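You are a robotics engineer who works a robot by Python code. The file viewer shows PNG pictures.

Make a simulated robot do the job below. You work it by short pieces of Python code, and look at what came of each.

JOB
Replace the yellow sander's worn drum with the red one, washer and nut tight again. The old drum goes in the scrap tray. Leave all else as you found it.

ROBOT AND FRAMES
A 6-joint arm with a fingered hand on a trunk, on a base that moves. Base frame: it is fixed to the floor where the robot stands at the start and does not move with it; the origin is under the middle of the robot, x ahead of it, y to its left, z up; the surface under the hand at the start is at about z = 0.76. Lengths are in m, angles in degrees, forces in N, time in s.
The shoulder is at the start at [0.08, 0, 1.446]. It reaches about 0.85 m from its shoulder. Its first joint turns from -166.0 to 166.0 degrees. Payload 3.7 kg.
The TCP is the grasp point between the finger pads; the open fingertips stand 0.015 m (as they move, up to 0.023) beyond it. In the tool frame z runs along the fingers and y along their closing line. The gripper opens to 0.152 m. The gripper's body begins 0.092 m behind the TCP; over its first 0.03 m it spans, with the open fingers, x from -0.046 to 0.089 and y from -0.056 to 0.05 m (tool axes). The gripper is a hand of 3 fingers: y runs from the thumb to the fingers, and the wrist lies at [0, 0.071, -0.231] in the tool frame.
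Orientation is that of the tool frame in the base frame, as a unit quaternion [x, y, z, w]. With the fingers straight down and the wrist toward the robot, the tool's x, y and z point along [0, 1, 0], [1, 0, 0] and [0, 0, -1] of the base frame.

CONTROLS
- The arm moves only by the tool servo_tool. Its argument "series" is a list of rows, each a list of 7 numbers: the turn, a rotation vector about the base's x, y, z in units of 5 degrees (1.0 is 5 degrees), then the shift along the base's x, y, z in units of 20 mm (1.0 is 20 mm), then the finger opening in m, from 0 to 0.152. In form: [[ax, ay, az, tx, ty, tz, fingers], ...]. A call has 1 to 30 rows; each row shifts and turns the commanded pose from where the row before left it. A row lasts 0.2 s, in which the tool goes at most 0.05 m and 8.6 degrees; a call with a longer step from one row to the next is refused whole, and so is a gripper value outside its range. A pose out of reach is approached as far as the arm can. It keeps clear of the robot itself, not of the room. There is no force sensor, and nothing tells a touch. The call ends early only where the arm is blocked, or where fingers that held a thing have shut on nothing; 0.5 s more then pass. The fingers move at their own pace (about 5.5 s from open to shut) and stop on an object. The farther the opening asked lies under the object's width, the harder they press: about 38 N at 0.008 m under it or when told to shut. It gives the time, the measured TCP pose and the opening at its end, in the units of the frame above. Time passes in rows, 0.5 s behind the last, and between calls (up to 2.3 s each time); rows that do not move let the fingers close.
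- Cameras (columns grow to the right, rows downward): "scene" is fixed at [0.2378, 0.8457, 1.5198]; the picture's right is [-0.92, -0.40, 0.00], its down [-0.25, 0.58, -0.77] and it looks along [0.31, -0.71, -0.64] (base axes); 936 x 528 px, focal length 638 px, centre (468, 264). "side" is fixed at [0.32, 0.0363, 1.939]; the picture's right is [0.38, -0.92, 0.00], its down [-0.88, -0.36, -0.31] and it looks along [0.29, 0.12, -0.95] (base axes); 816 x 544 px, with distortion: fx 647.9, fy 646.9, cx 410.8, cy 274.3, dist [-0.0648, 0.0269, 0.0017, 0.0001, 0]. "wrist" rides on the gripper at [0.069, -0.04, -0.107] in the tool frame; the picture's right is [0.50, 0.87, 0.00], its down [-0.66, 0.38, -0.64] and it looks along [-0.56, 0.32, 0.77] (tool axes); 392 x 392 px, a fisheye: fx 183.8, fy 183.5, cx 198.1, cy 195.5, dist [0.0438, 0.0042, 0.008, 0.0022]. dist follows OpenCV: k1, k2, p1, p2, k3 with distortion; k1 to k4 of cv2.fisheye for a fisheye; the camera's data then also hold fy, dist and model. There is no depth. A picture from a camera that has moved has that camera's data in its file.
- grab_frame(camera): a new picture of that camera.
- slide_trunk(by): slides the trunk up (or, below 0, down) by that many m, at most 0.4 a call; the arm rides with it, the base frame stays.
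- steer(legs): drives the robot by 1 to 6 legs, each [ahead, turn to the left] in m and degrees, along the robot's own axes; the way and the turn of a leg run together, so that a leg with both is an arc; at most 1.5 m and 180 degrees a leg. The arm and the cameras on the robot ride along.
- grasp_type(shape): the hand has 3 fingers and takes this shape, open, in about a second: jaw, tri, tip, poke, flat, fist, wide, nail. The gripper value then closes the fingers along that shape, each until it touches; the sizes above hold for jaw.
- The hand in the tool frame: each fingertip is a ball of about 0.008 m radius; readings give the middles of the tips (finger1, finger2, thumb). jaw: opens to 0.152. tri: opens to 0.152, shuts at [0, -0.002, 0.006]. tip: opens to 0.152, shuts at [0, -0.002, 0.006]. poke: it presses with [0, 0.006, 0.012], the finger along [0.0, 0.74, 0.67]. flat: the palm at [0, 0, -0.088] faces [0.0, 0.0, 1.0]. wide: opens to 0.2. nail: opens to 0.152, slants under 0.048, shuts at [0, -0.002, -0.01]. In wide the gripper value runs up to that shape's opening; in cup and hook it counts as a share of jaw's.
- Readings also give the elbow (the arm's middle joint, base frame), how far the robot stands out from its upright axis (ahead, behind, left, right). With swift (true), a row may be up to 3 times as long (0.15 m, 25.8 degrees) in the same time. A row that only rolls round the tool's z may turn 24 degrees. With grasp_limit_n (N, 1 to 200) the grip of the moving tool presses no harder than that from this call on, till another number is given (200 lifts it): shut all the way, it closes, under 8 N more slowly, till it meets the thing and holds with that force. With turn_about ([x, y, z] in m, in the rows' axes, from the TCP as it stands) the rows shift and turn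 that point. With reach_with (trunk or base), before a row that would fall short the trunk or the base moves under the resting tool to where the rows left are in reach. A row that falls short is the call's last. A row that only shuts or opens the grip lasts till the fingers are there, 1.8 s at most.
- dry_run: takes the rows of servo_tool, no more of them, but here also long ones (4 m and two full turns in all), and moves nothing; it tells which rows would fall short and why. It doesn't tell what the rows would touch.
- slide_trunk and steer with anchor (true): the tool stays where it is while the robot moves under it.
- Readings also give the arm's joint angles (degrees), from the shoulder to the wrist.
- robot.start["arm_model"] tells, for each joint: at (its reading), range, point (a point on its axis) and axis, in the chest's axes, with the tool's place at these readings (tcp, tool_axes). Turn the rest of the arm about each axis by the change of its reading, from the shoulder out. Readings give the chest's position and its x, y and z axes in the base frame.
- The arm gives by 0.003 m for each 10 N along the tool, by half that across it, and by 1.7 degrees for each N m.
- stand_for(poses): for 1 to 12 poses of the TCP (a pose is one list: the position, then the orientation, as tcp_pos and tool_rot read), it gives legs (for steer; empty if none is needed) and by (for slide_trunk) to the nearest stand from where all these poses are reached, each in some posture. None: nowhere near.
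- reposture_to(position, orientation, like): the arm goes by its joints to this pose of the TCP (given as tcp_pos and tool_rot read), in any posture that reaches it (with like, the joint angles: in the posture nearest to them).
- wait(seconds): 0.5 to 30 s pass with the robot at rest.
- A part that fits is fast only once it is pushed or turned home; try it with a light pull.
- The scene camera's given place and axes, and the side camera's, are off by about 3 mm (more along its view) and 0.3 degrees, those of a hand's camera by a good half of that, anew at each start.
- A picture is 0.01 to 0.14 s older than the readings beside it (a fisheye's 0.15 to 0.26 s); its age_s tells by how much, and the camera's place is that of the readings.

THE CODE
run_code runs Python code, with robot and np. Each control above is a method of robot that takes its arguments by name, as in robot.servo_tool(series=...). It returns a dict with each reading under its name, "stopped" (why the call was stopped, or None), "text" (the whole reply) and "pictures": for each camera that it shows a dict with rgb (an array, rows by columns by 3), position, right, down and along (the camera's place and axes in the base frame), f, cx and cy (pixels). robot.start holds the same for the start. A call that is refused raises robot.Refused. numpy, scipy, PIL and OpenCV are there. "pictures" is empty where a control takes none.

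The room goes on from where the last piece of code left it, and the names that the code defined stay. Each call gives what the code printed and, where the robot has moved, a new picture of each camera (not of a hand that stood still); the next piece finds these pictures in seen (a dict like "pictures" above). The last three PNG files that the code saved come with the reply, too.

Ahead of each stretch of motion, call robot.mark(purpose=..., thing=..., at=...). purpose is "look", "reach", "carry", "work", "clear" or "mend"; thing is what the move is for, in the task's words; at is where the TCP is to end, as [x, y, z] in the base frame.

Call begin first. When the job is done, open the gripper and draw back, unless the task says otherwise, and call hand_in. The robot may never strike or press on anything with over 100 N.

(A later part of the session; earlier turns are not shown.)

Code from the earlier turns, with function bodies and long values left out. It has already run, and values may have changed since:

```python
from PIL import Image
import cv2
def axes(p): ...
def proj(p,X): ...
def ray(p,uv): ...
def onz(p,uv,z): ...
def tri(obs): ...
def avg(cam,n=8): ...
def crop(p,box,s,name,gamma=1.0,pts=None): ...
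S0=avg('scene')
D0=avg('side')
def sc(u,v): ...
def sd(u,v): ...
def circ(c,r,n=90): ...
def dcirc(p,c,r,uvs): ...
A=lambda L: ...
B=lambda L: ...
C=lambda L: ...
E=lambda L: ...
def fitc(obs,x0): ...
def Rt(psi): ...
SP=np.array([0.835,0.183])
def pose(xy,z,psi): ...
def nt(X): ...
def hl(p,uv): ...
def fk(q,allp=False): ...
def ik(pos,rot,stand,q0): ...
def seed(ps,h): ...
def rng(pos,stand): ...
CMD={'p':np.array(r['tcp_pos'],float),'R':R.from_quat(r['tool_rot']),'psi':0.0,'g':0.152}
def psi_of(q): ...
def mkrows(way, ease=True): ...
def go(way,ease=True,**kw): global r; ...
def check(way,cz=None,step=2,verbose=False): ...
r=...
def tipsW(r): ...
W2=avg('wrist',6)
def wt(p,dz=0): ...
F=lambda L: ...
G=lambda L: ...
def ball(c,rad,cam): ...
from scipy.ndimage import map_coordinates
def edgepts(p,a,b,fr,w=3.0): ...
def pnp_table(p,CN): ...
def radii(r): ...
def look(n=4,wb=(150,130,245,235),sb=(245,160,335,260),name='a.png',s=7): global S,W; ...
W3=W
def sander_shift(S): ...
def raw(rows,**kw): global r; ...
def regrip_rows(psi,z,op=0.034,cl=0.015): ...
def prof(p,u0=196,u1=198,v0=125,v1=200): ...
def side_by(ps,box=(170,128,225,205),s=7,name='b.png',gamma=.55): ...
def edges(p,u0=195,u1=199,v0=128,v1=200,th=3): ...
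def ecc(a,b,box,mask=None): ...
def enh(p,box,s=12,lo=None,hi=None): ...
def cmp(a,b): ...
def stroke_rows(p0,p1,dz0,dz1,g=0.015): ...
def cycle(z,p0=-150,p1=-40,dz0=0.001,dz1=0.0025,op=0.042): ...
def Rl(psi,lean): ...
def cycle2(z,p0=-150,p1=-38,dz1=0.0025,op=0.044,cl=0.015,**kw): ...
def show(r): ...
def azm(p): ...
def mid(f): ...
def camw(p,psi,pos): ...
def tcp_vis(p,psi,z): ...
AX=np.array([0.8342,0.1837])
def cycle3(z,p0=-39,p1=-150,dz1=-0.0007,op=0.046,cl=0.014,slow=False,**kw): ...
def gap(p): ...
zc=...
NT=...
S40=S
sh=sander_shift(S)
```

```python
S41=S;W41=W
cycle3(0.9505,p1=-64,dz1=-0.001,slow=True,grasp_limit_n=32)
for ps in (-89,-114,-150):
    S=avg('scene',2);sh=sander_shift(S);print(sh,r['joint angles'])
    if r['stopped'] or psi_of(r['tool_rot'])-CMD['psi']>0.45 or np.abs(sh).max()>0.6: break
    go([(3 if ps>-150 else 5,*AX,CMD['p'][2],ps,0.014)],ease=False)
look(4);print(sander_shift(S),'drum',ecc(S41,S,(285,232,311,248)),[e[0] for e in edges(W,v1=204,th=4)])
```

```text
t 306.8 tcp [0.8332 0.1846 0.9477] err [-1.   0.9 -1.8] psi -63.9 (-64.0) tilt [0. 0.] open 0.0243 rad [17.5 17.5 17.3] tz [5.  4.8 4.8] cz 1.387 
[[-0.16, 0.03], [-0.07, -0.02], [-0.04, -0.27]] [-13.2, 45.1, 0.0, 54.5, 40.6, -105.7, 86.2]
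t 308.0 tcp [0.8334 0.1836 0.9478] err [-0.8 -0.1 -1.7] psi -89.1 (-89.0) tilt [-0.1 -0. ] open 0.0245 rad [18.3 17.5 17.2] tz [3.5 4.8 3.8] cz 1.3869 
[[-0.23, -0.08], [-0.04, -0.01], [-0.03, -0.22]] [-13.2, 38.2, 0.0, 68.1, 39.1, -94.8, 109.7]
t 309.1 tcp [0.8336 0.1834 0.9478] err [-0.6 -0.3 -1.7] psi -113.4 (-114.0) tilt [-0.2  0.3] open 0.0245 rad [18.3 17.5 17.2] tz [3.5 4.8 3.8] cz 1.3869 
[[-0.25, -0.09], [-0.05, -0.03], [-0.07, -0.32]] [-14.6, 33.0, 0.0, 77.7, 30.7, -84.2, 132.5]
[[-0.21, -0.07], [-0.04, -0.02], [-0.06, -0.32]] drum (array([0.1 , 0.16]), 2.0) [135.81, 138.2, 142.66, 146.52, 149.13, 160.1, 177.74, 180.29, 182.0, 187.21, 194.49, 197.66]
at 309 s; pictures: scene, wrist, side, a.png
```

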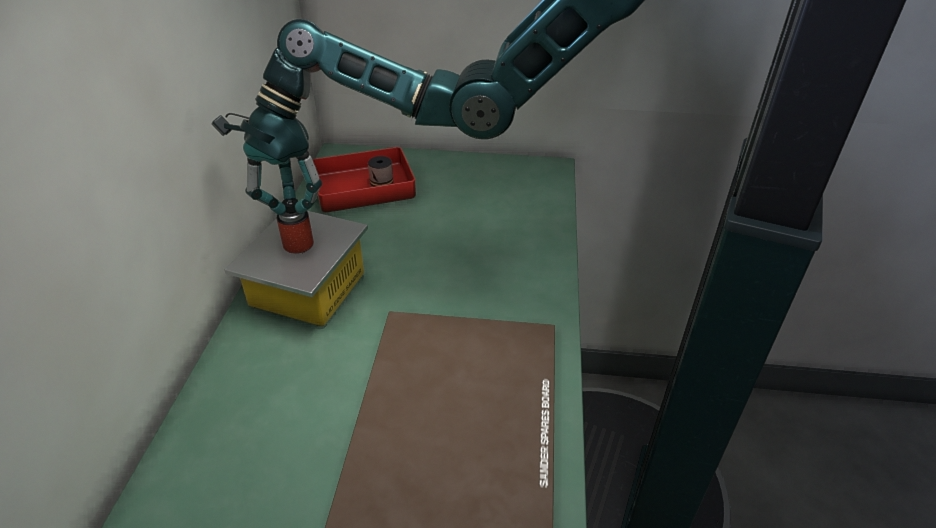

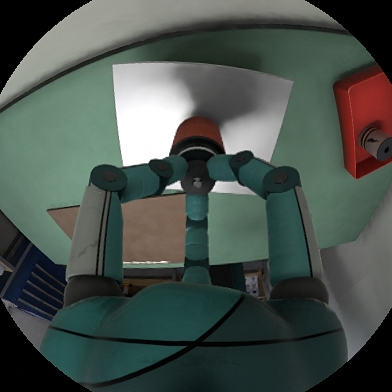

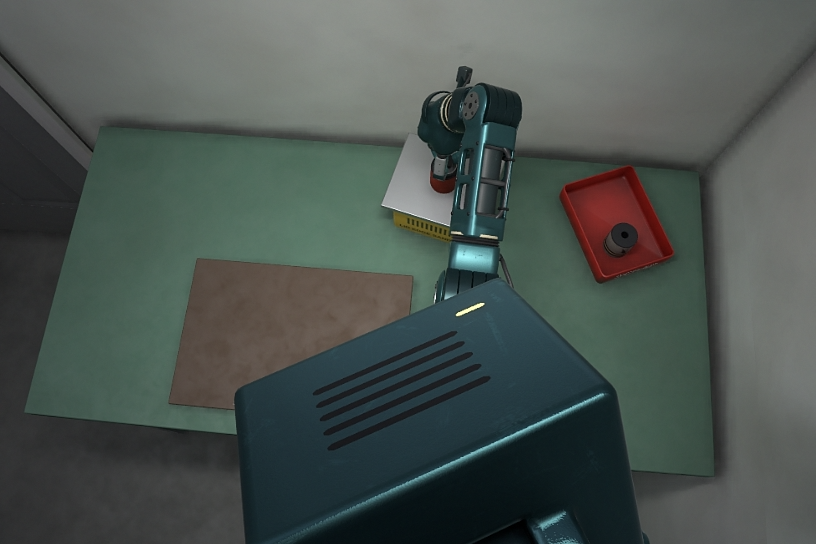

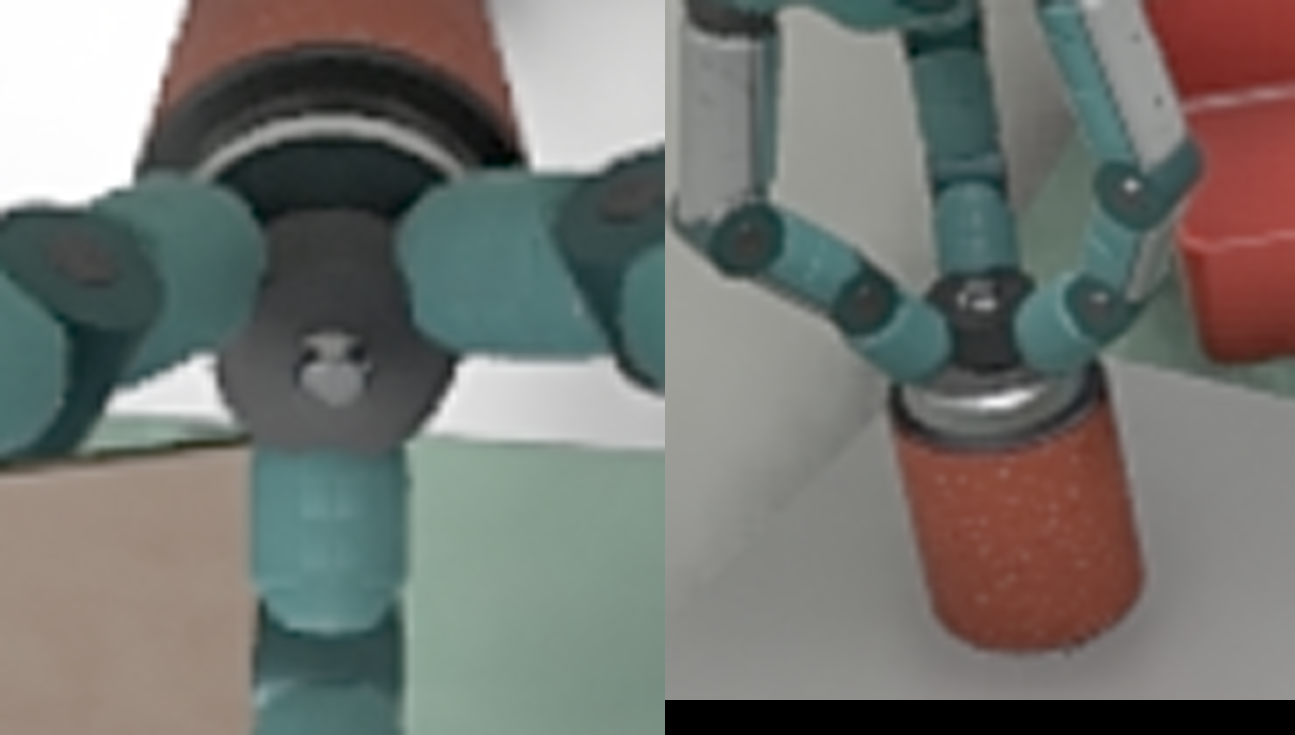

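```python
S42=S;W42=W
def unwrap(p):
    az0=np.arctan2(p['position'][1]-SP[1],p['position'][0]-SP[0]);a=az0+np.radians(np.arange(-65,66,1.));z=np.arange(.867,.915,.0005)
    A_,Z=np.meshgrid(a,z);X=np.c_[(0.8355+.0252*np.cos(A_)).ravel(),(0.183+.0252*np.sin(A_)).ravel(),Z.ravel()];uv=proj(p,X)-.5
    g=np.asarray(p['rgb'],float).mean(2);g=g-cv2.GaussianBlur(g,(0,0),1.5)
    return map_coordinates(g,[uv[:,1],uv[:,0]],order=3).reshape(A_.shape)
def drum_turn(a,b):
    ua,ub=unwrap(a),unwrap(b);n=ua.shape[1];c=[]
    for s in range(-70,71):
        x=ua[:,max(0,-s):n-max(0,s)];y=ub[:,max(0,s):n-max(0,-s)];c.append(np.corrcoef(x.ravel(),y.ravel())[0,1])
    return int(np.argmax(c))-70,round(max(c),2)
print(drum_turn(S40,S41),drum_turn(S41,S42))
go([(3,*AX,CMD['p'][2]-0.0005,-130,0.014)],ease=False);look(4);S43=S;print(sander_shift(S),drum_turn(S42,S43),r['joint angles'])
```

```text
(0, np.float64(0.99)) (0, np.float64(0.96))
t 310.0 tcp [0.8337 0.1833 0.9476] err [-0.5 -0.4 -1.4] psi -129.4 (-130.0) tilt [-0.2  0.2] open 0.0245 rad [18.3 17.5 17.2] tz [3.5 4.8 3.8] cz 1.3862 
[[-0.22, -0.07], [-0.01, -0.05], [-0.08, -0.29]] (0, np.float64(0.99)) [-16.4, 30.8, 0.0, 81.6, 21.7, -78.7, 148.0]
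at 310 s; pictures: scene, wrist, side, a.png
```

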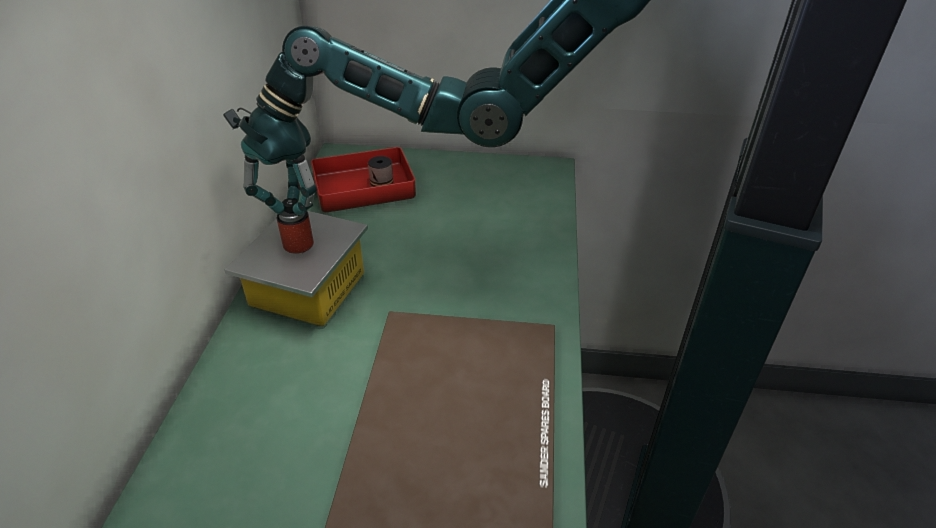

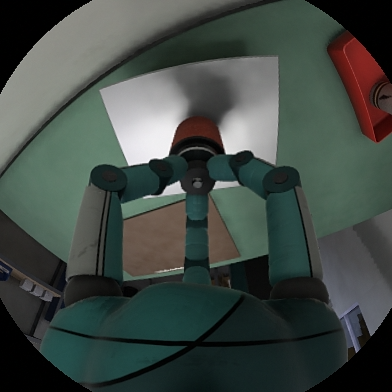

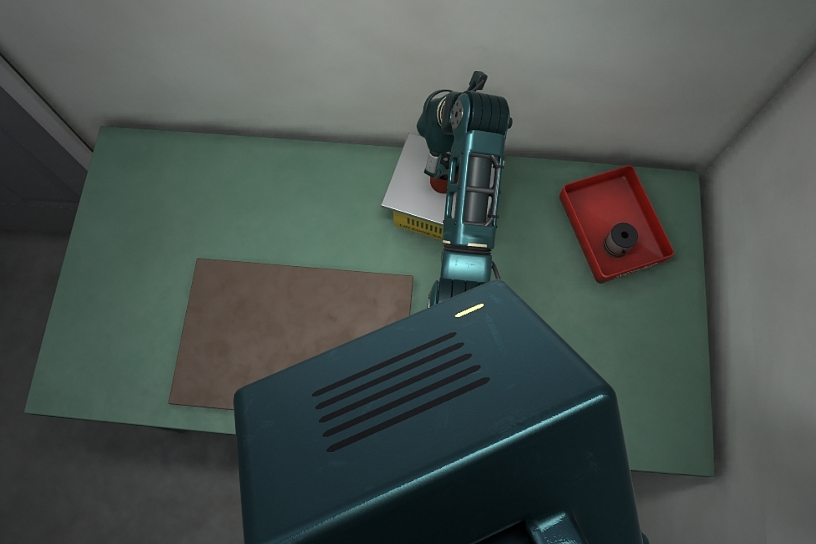

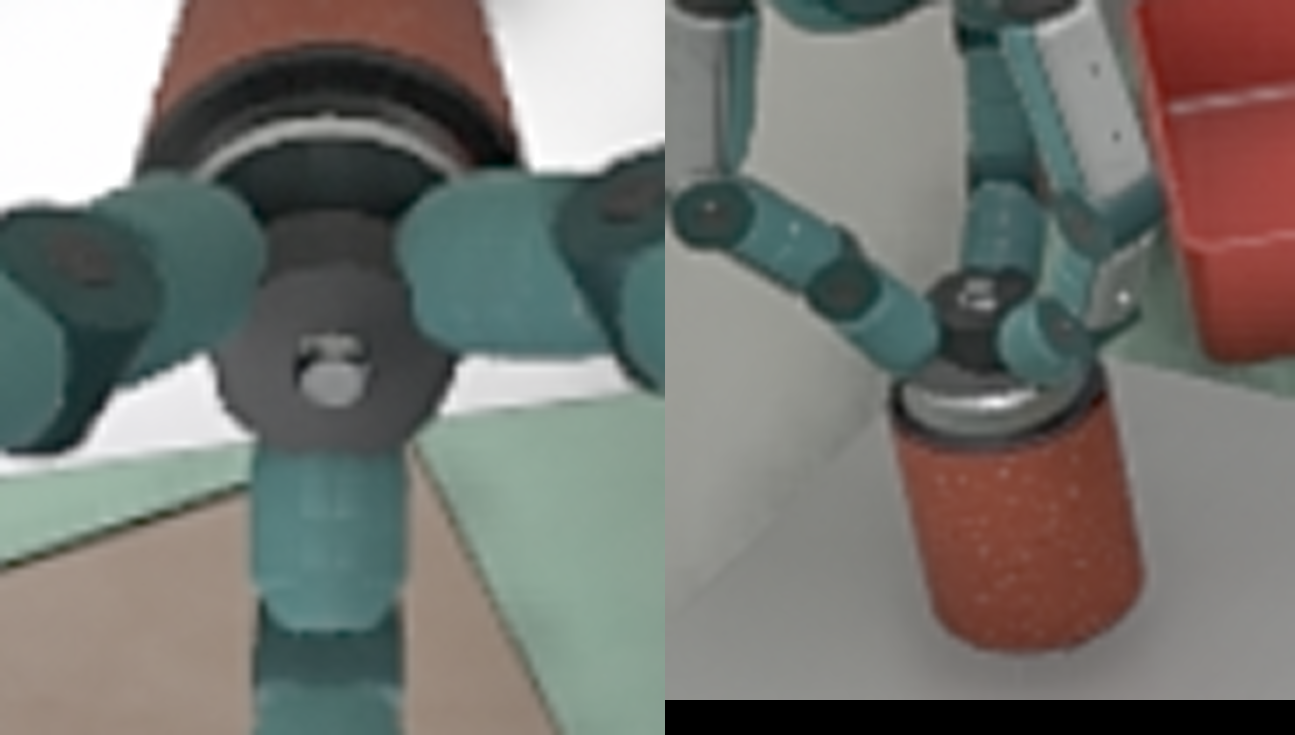

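```python
W43=W
raw([[0,0,0,0,0,0,0.012]]+[[0,0,-20/3/5,0,0,-0.0002/.02,0.012]]*3,grasp_limit_n=200);look(6);S44=S;W44=W
print(sander_shift(S),drum_turn(S43,S44),r['joint angles'],gap(W));cmp(W3,W);cmp(W41,W)
side_by([W3,W41,W44],box=(176,150,218,200),s=11)
```

```text
t 311.2 tcp [0.8332 0.1837 0.9484] err [-1.  0.  0.] psi -149.7 (-150.0) tilt [-0.   0.4] open 0.0245 rad [18.3 17.5 15.9] tz [3.5 4.8 4.4] cz 1.3862 
[[-0.13, 0.05], [-0.07, -0.01], [-0.07, -0.27]] (0, np.float64(0.99)) [-19.2, 29.0, 0.0, 84.9, 7.7, -74.3, 169.5] (19.64, 6.92)
stud [2.   1.48]  rim [1.06 1.76]  foot [0.67 1.34]  washer [0.92 1.25]  drum [1.71 1.86]
stud [1.3  2.56]  rim [1.12 2.5 ]  foot [0.81 1.89]  washer [1.33 2.04]  drum [1.55 1.96]
at 311 s; pictures: scene, wrist, side, a.png, b.png
```

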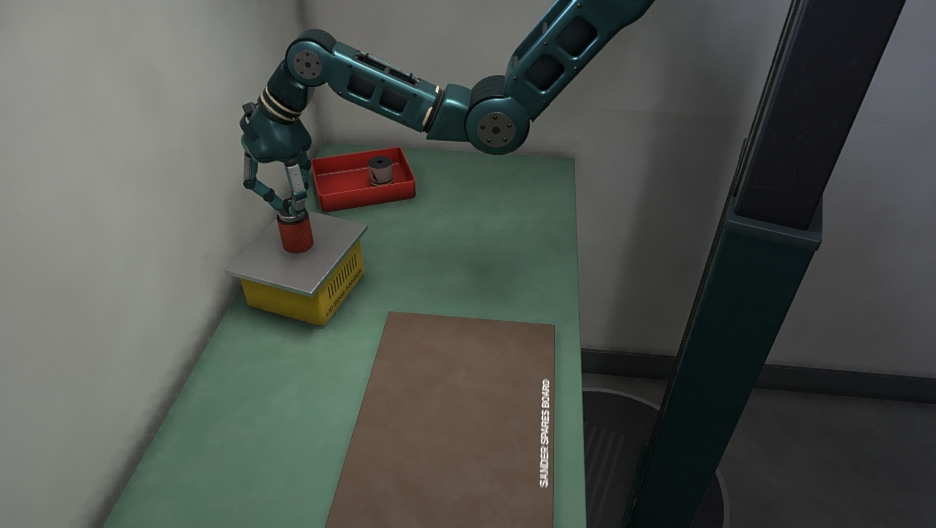

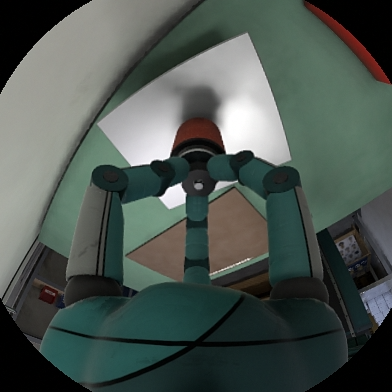

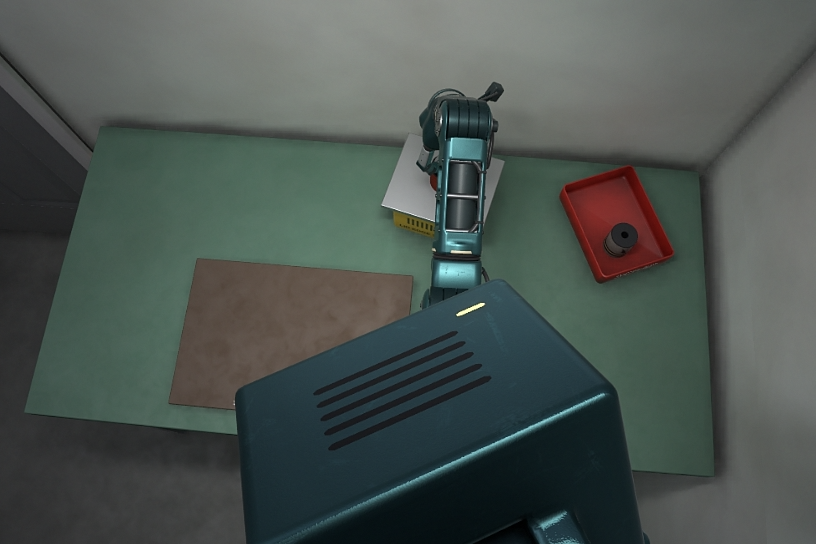

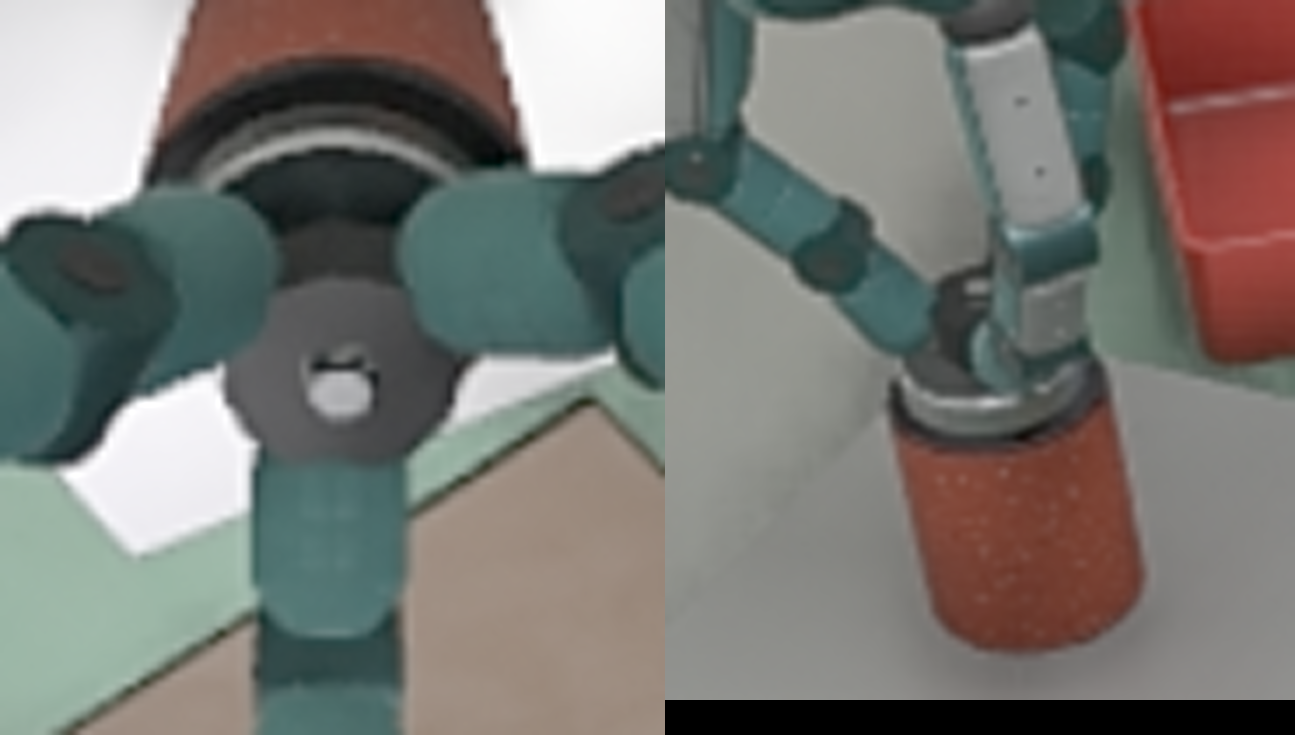

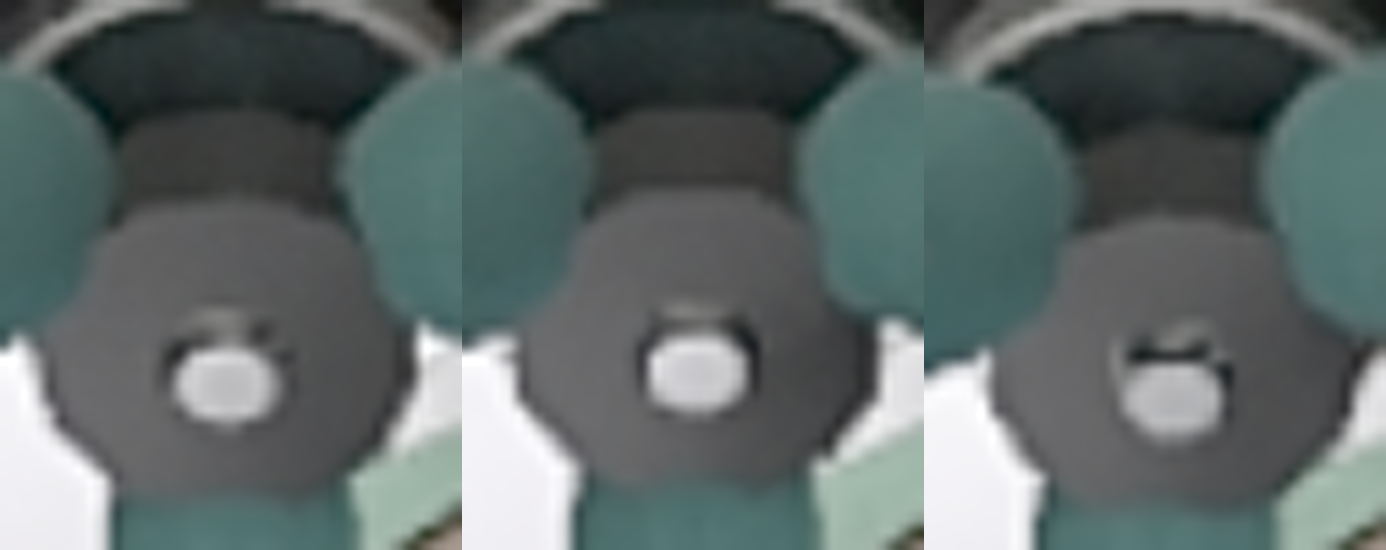

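```python
d=-39-CMD['psi'];dp=(np.array([*AX,0.9503])-CMD['p'])/.02;w=np.array([16,21,21,21,16,8.]);w=w/w.sum()*(d-5)/5
raw([[0,0,0,0,0,0,0.05]]*2+[[0,0,1,*dp,0.05]]+[[0,0,a,0,0,0,0.046] for a in w]+[[0,0,0,0,0,0,0.012]]*3)
Wd=avg('wrist',5);Sd=avg('scene',3);print([e[0] for e in edges(Wd,v1=204,th=4)],r['joint angles'])
for ps in (-55,-80):
    go([(3,*AX,CMD['p'][2],ps,0.012)],ease=False);look(4);print([e[0] for e in edges(W,v1=204,th=4)],r['joint angles'],sander_shift(S),drum_turn(S44,S))
    if r['stopped']: break
W45=W
```

```text
t 316.3 tcp [0.8326 0.1849 0.9484] err [-1.6  1.2 -1.9] psi -38.8 (-39.0) tilt [-0.   0.1] open 0.0239 rad [16.8 17.5 17.6] tz [5.2 4.8 5.4] cz 1.3862 
[135.96, 143.67, 147.22, 149.6, 156.04, 158.11, 160.1, 168.06, 177.65, 180.09, 182.0, 187.88, 193.15] [-14.6, 53.9, 0.0, 36.2, 34.1, -112.8, 60.4]
t 317.8 tcp [0.8335 0.1857 0.9497] err [-0.7  2.  -0.6] psi -54.4 (-55.0) tilt [-0.1  0.1] open 0.0238 rad [15.6 18.8 17.6] tz [3.3 5.5 5.4] cz 1.3859 
[137.0, 139.36, 144.18, 147.72, 150.3, 155.22, 156.9, 158.68, 161.11, 168.51, 178.58, 180.86, 188.28, 194.2, 198.77] [-13.7, 48.0, 0.0, 48.8, 39.2, -109.4, 77.2] [[-0.24, -0.09], [-0.08, -0.05], [-0.05, -0.31]] (0, np.float64(0.97))
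t 318.8 tcp [0.8335 0.1845 0.9498] err [-0.7  0.8 -0.5] psi -79.1 (-80.0) tilt [-0.2 -0. ] open 0.0234 rad [17.2 18.3 15.8] tz [5.  5.5 4.4] cz 1.3863 
[136.09, 138.61, 143.26, 147.01, 149.49, 160.17, 177.63, 179.93, 187.31, 193.01, 197.92] [-13.1, 40.7, 0.0, 63.5, 40.7, -99.5, 101.0] [[-0.25, -0.08], [-0.05, -0.03], [-0.04, -0.28]] (0, np.float64(0.96))
at 319 s; pictures: scene, wrist, side, a.png
```

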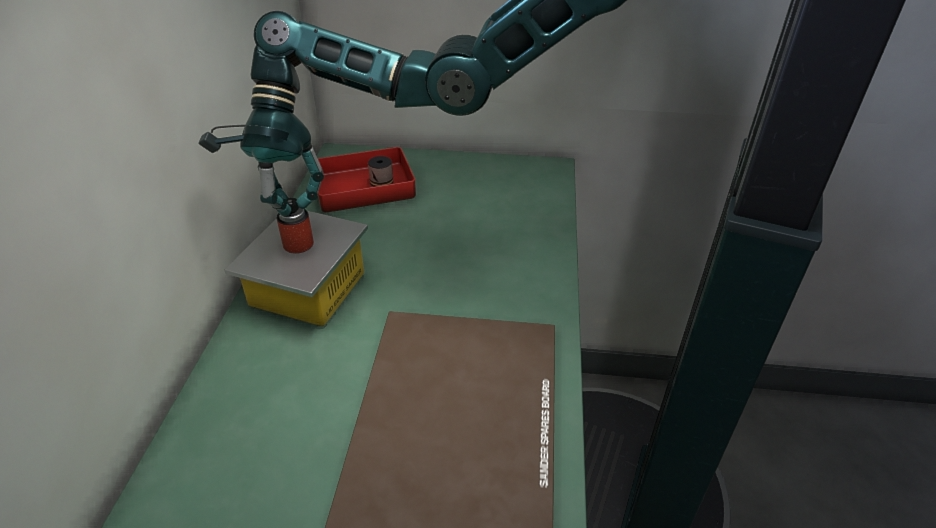

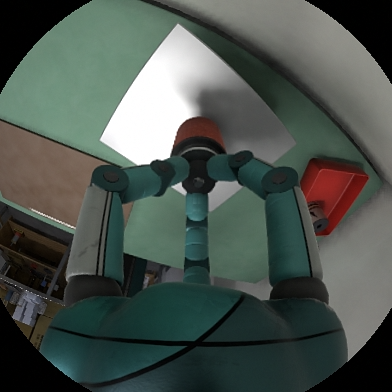

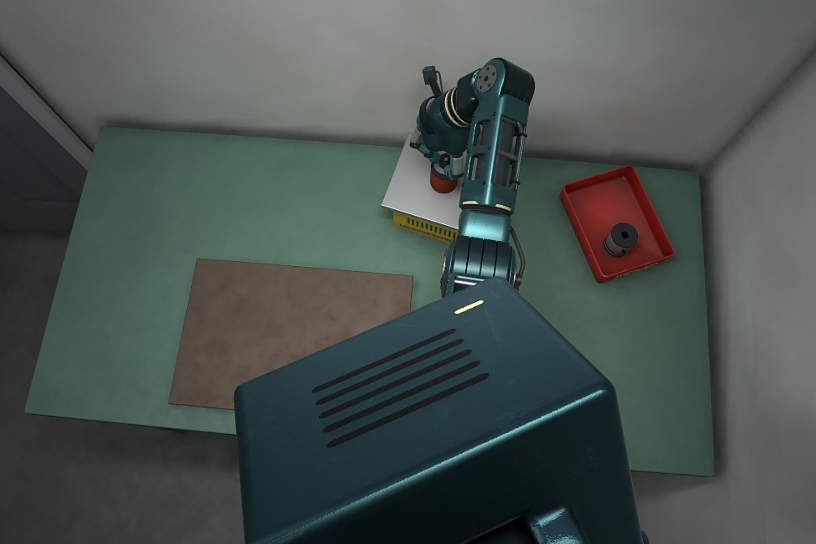

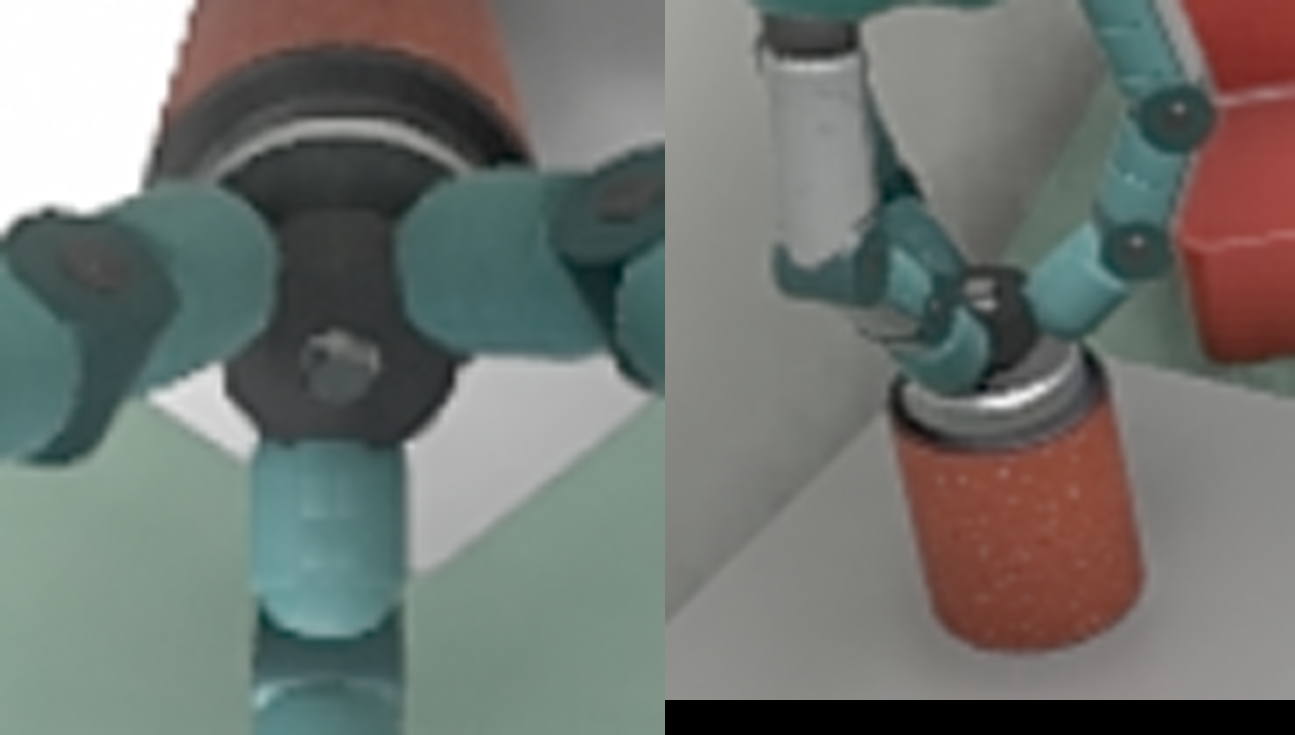

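```python
robot.mark(purpose='clear',thing='nut',at=[0.74,0.04,1.03])
raw([[0,0,0,0,0,0,0.065]])
way=[(4,*AX,0.995,-84,0.085),(14,0.74,0.04,1.03,-115,0.14)]
if min(radii(r)[0])>25 and check(way): go(way)
SE=avg('scene',10);DE=avg('side',10)
print('sander',sander_shift(SE),'tray',ecc(S0,SE,(305,180,360,215)),ecc(D0,DE,(555,160,640,200)))
print('nut top vs start',ecc(S0,SE,(280,195,300,204)),'nut',ecc(S0,SE,(280,195,301,214)),'side',ecc(D0,DE,(437,151,455,171)))
a=np.hstack([crop(p,(270,190,320,257),13,'a.png',.6) for p in (S0,SE)]);Image.fromarray(a).save('a.png')
a=np.hstack([crop(p,(420,145,470,200),13,'b.png',.7) for p in (D0,DE)]);Image.fromarray(a).save('b.png')
```

```text
t 321.0 tcp [0.8325 0.183  0.9497] err [-1.7 -0.7 -0.6] psi -80.0 (-80.0) tilt [-0.1  0.1] open 0.0646 rad [40.  41.1 41.1] tz [5.5 6.2 6.3] cz 1.3873 
max step 4.32 0.0258 worst 0.0058 min elbow 64
t 324.3 tcp [0.7392 0.0404 1.0275] err [-0.8  0.4 -2.5] psi -114.7 (-115.0) tilt [ 0.1 -0.2] open 0.1366 rad [78.6 79.4 78.9] tz [6.4 6.5 6.1] cz 1.3873 
sander [[-0.01, -0.02], [0.01, -0.02], [0.09, -0.35]] tray (array([-0.15,  0.02]), 4.6) (array([1.63, 3.59]), 14.3)
nut top vs start (array([0.06, 0.02]), 1.2) nut (array([ 0.05, -0.03]), 1.7) side (array([-0.01,  0.03]), 3.6)
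at 324 s; pictures: scene, wrist, side, a.png, b.png
```

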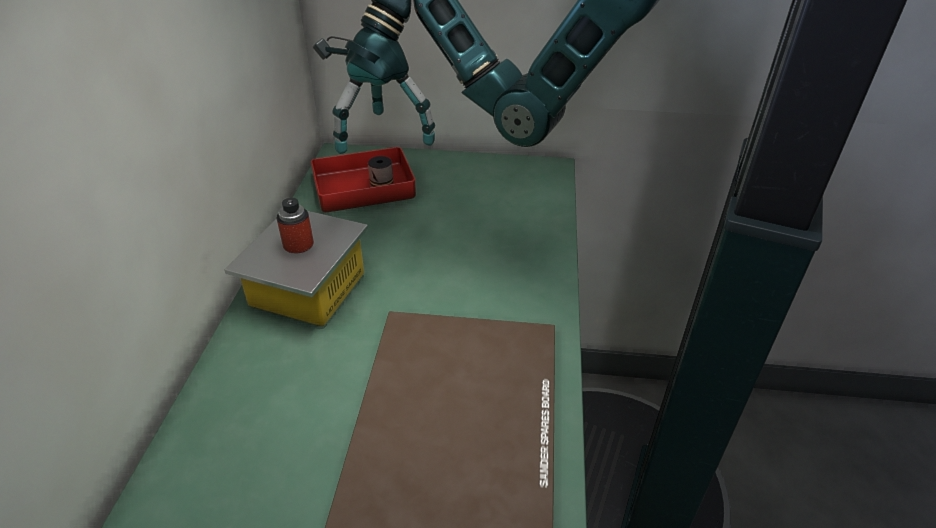

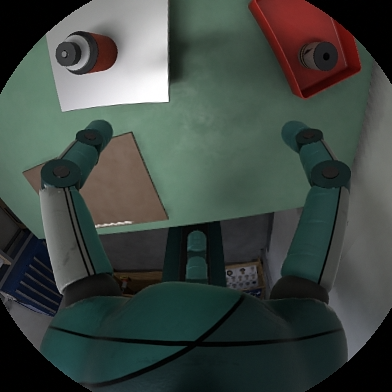

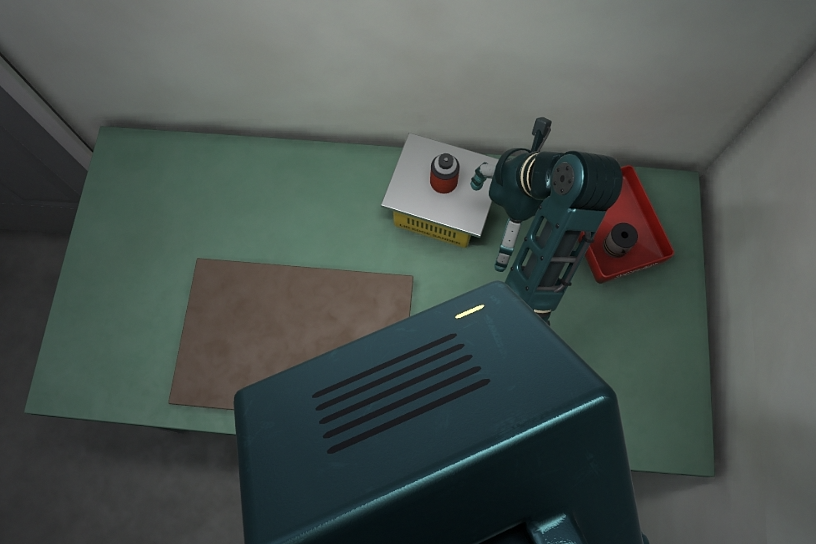

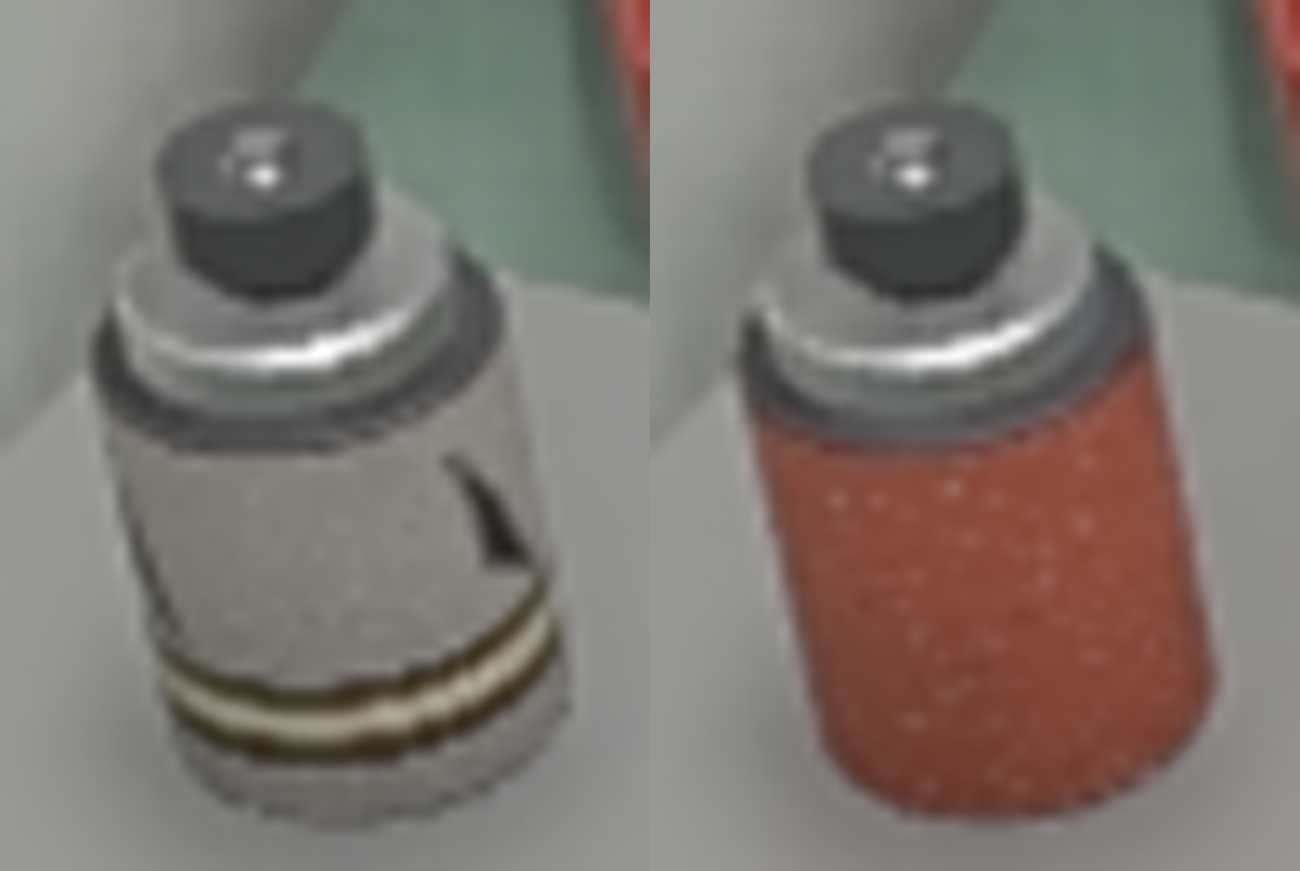

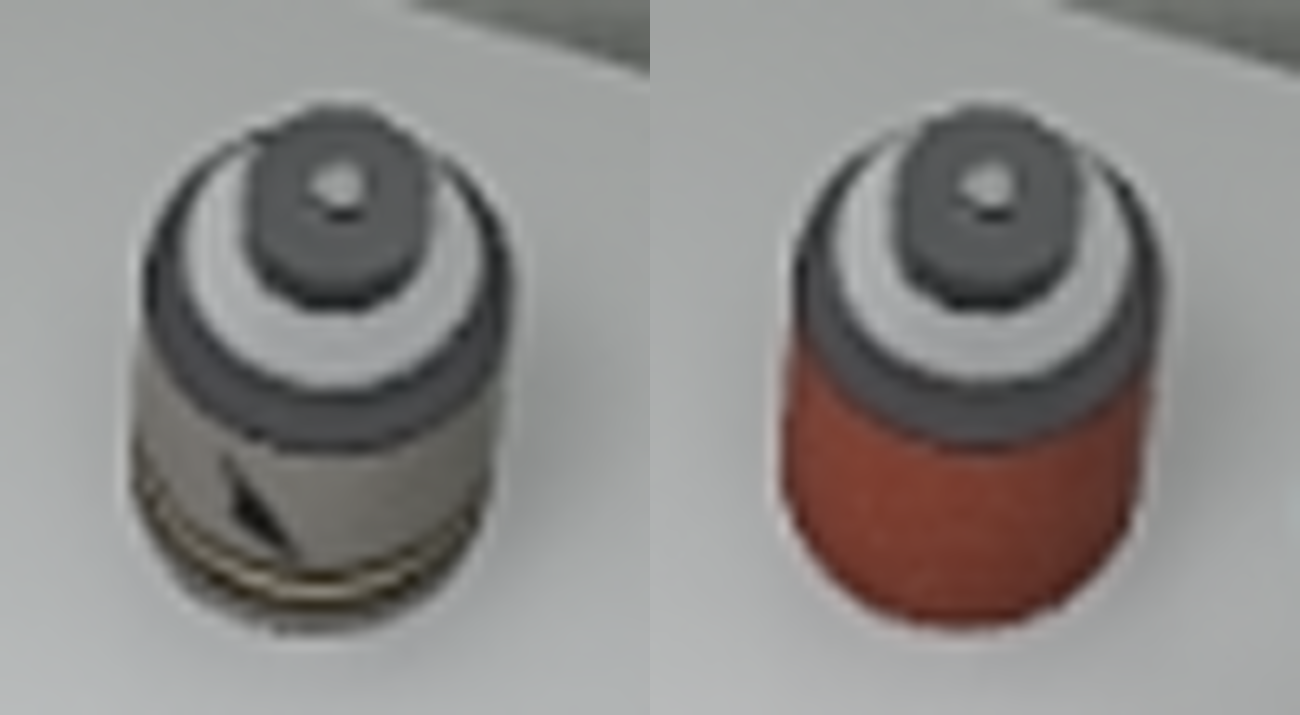

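Request:
hand_in()

```text
Handed in.
```

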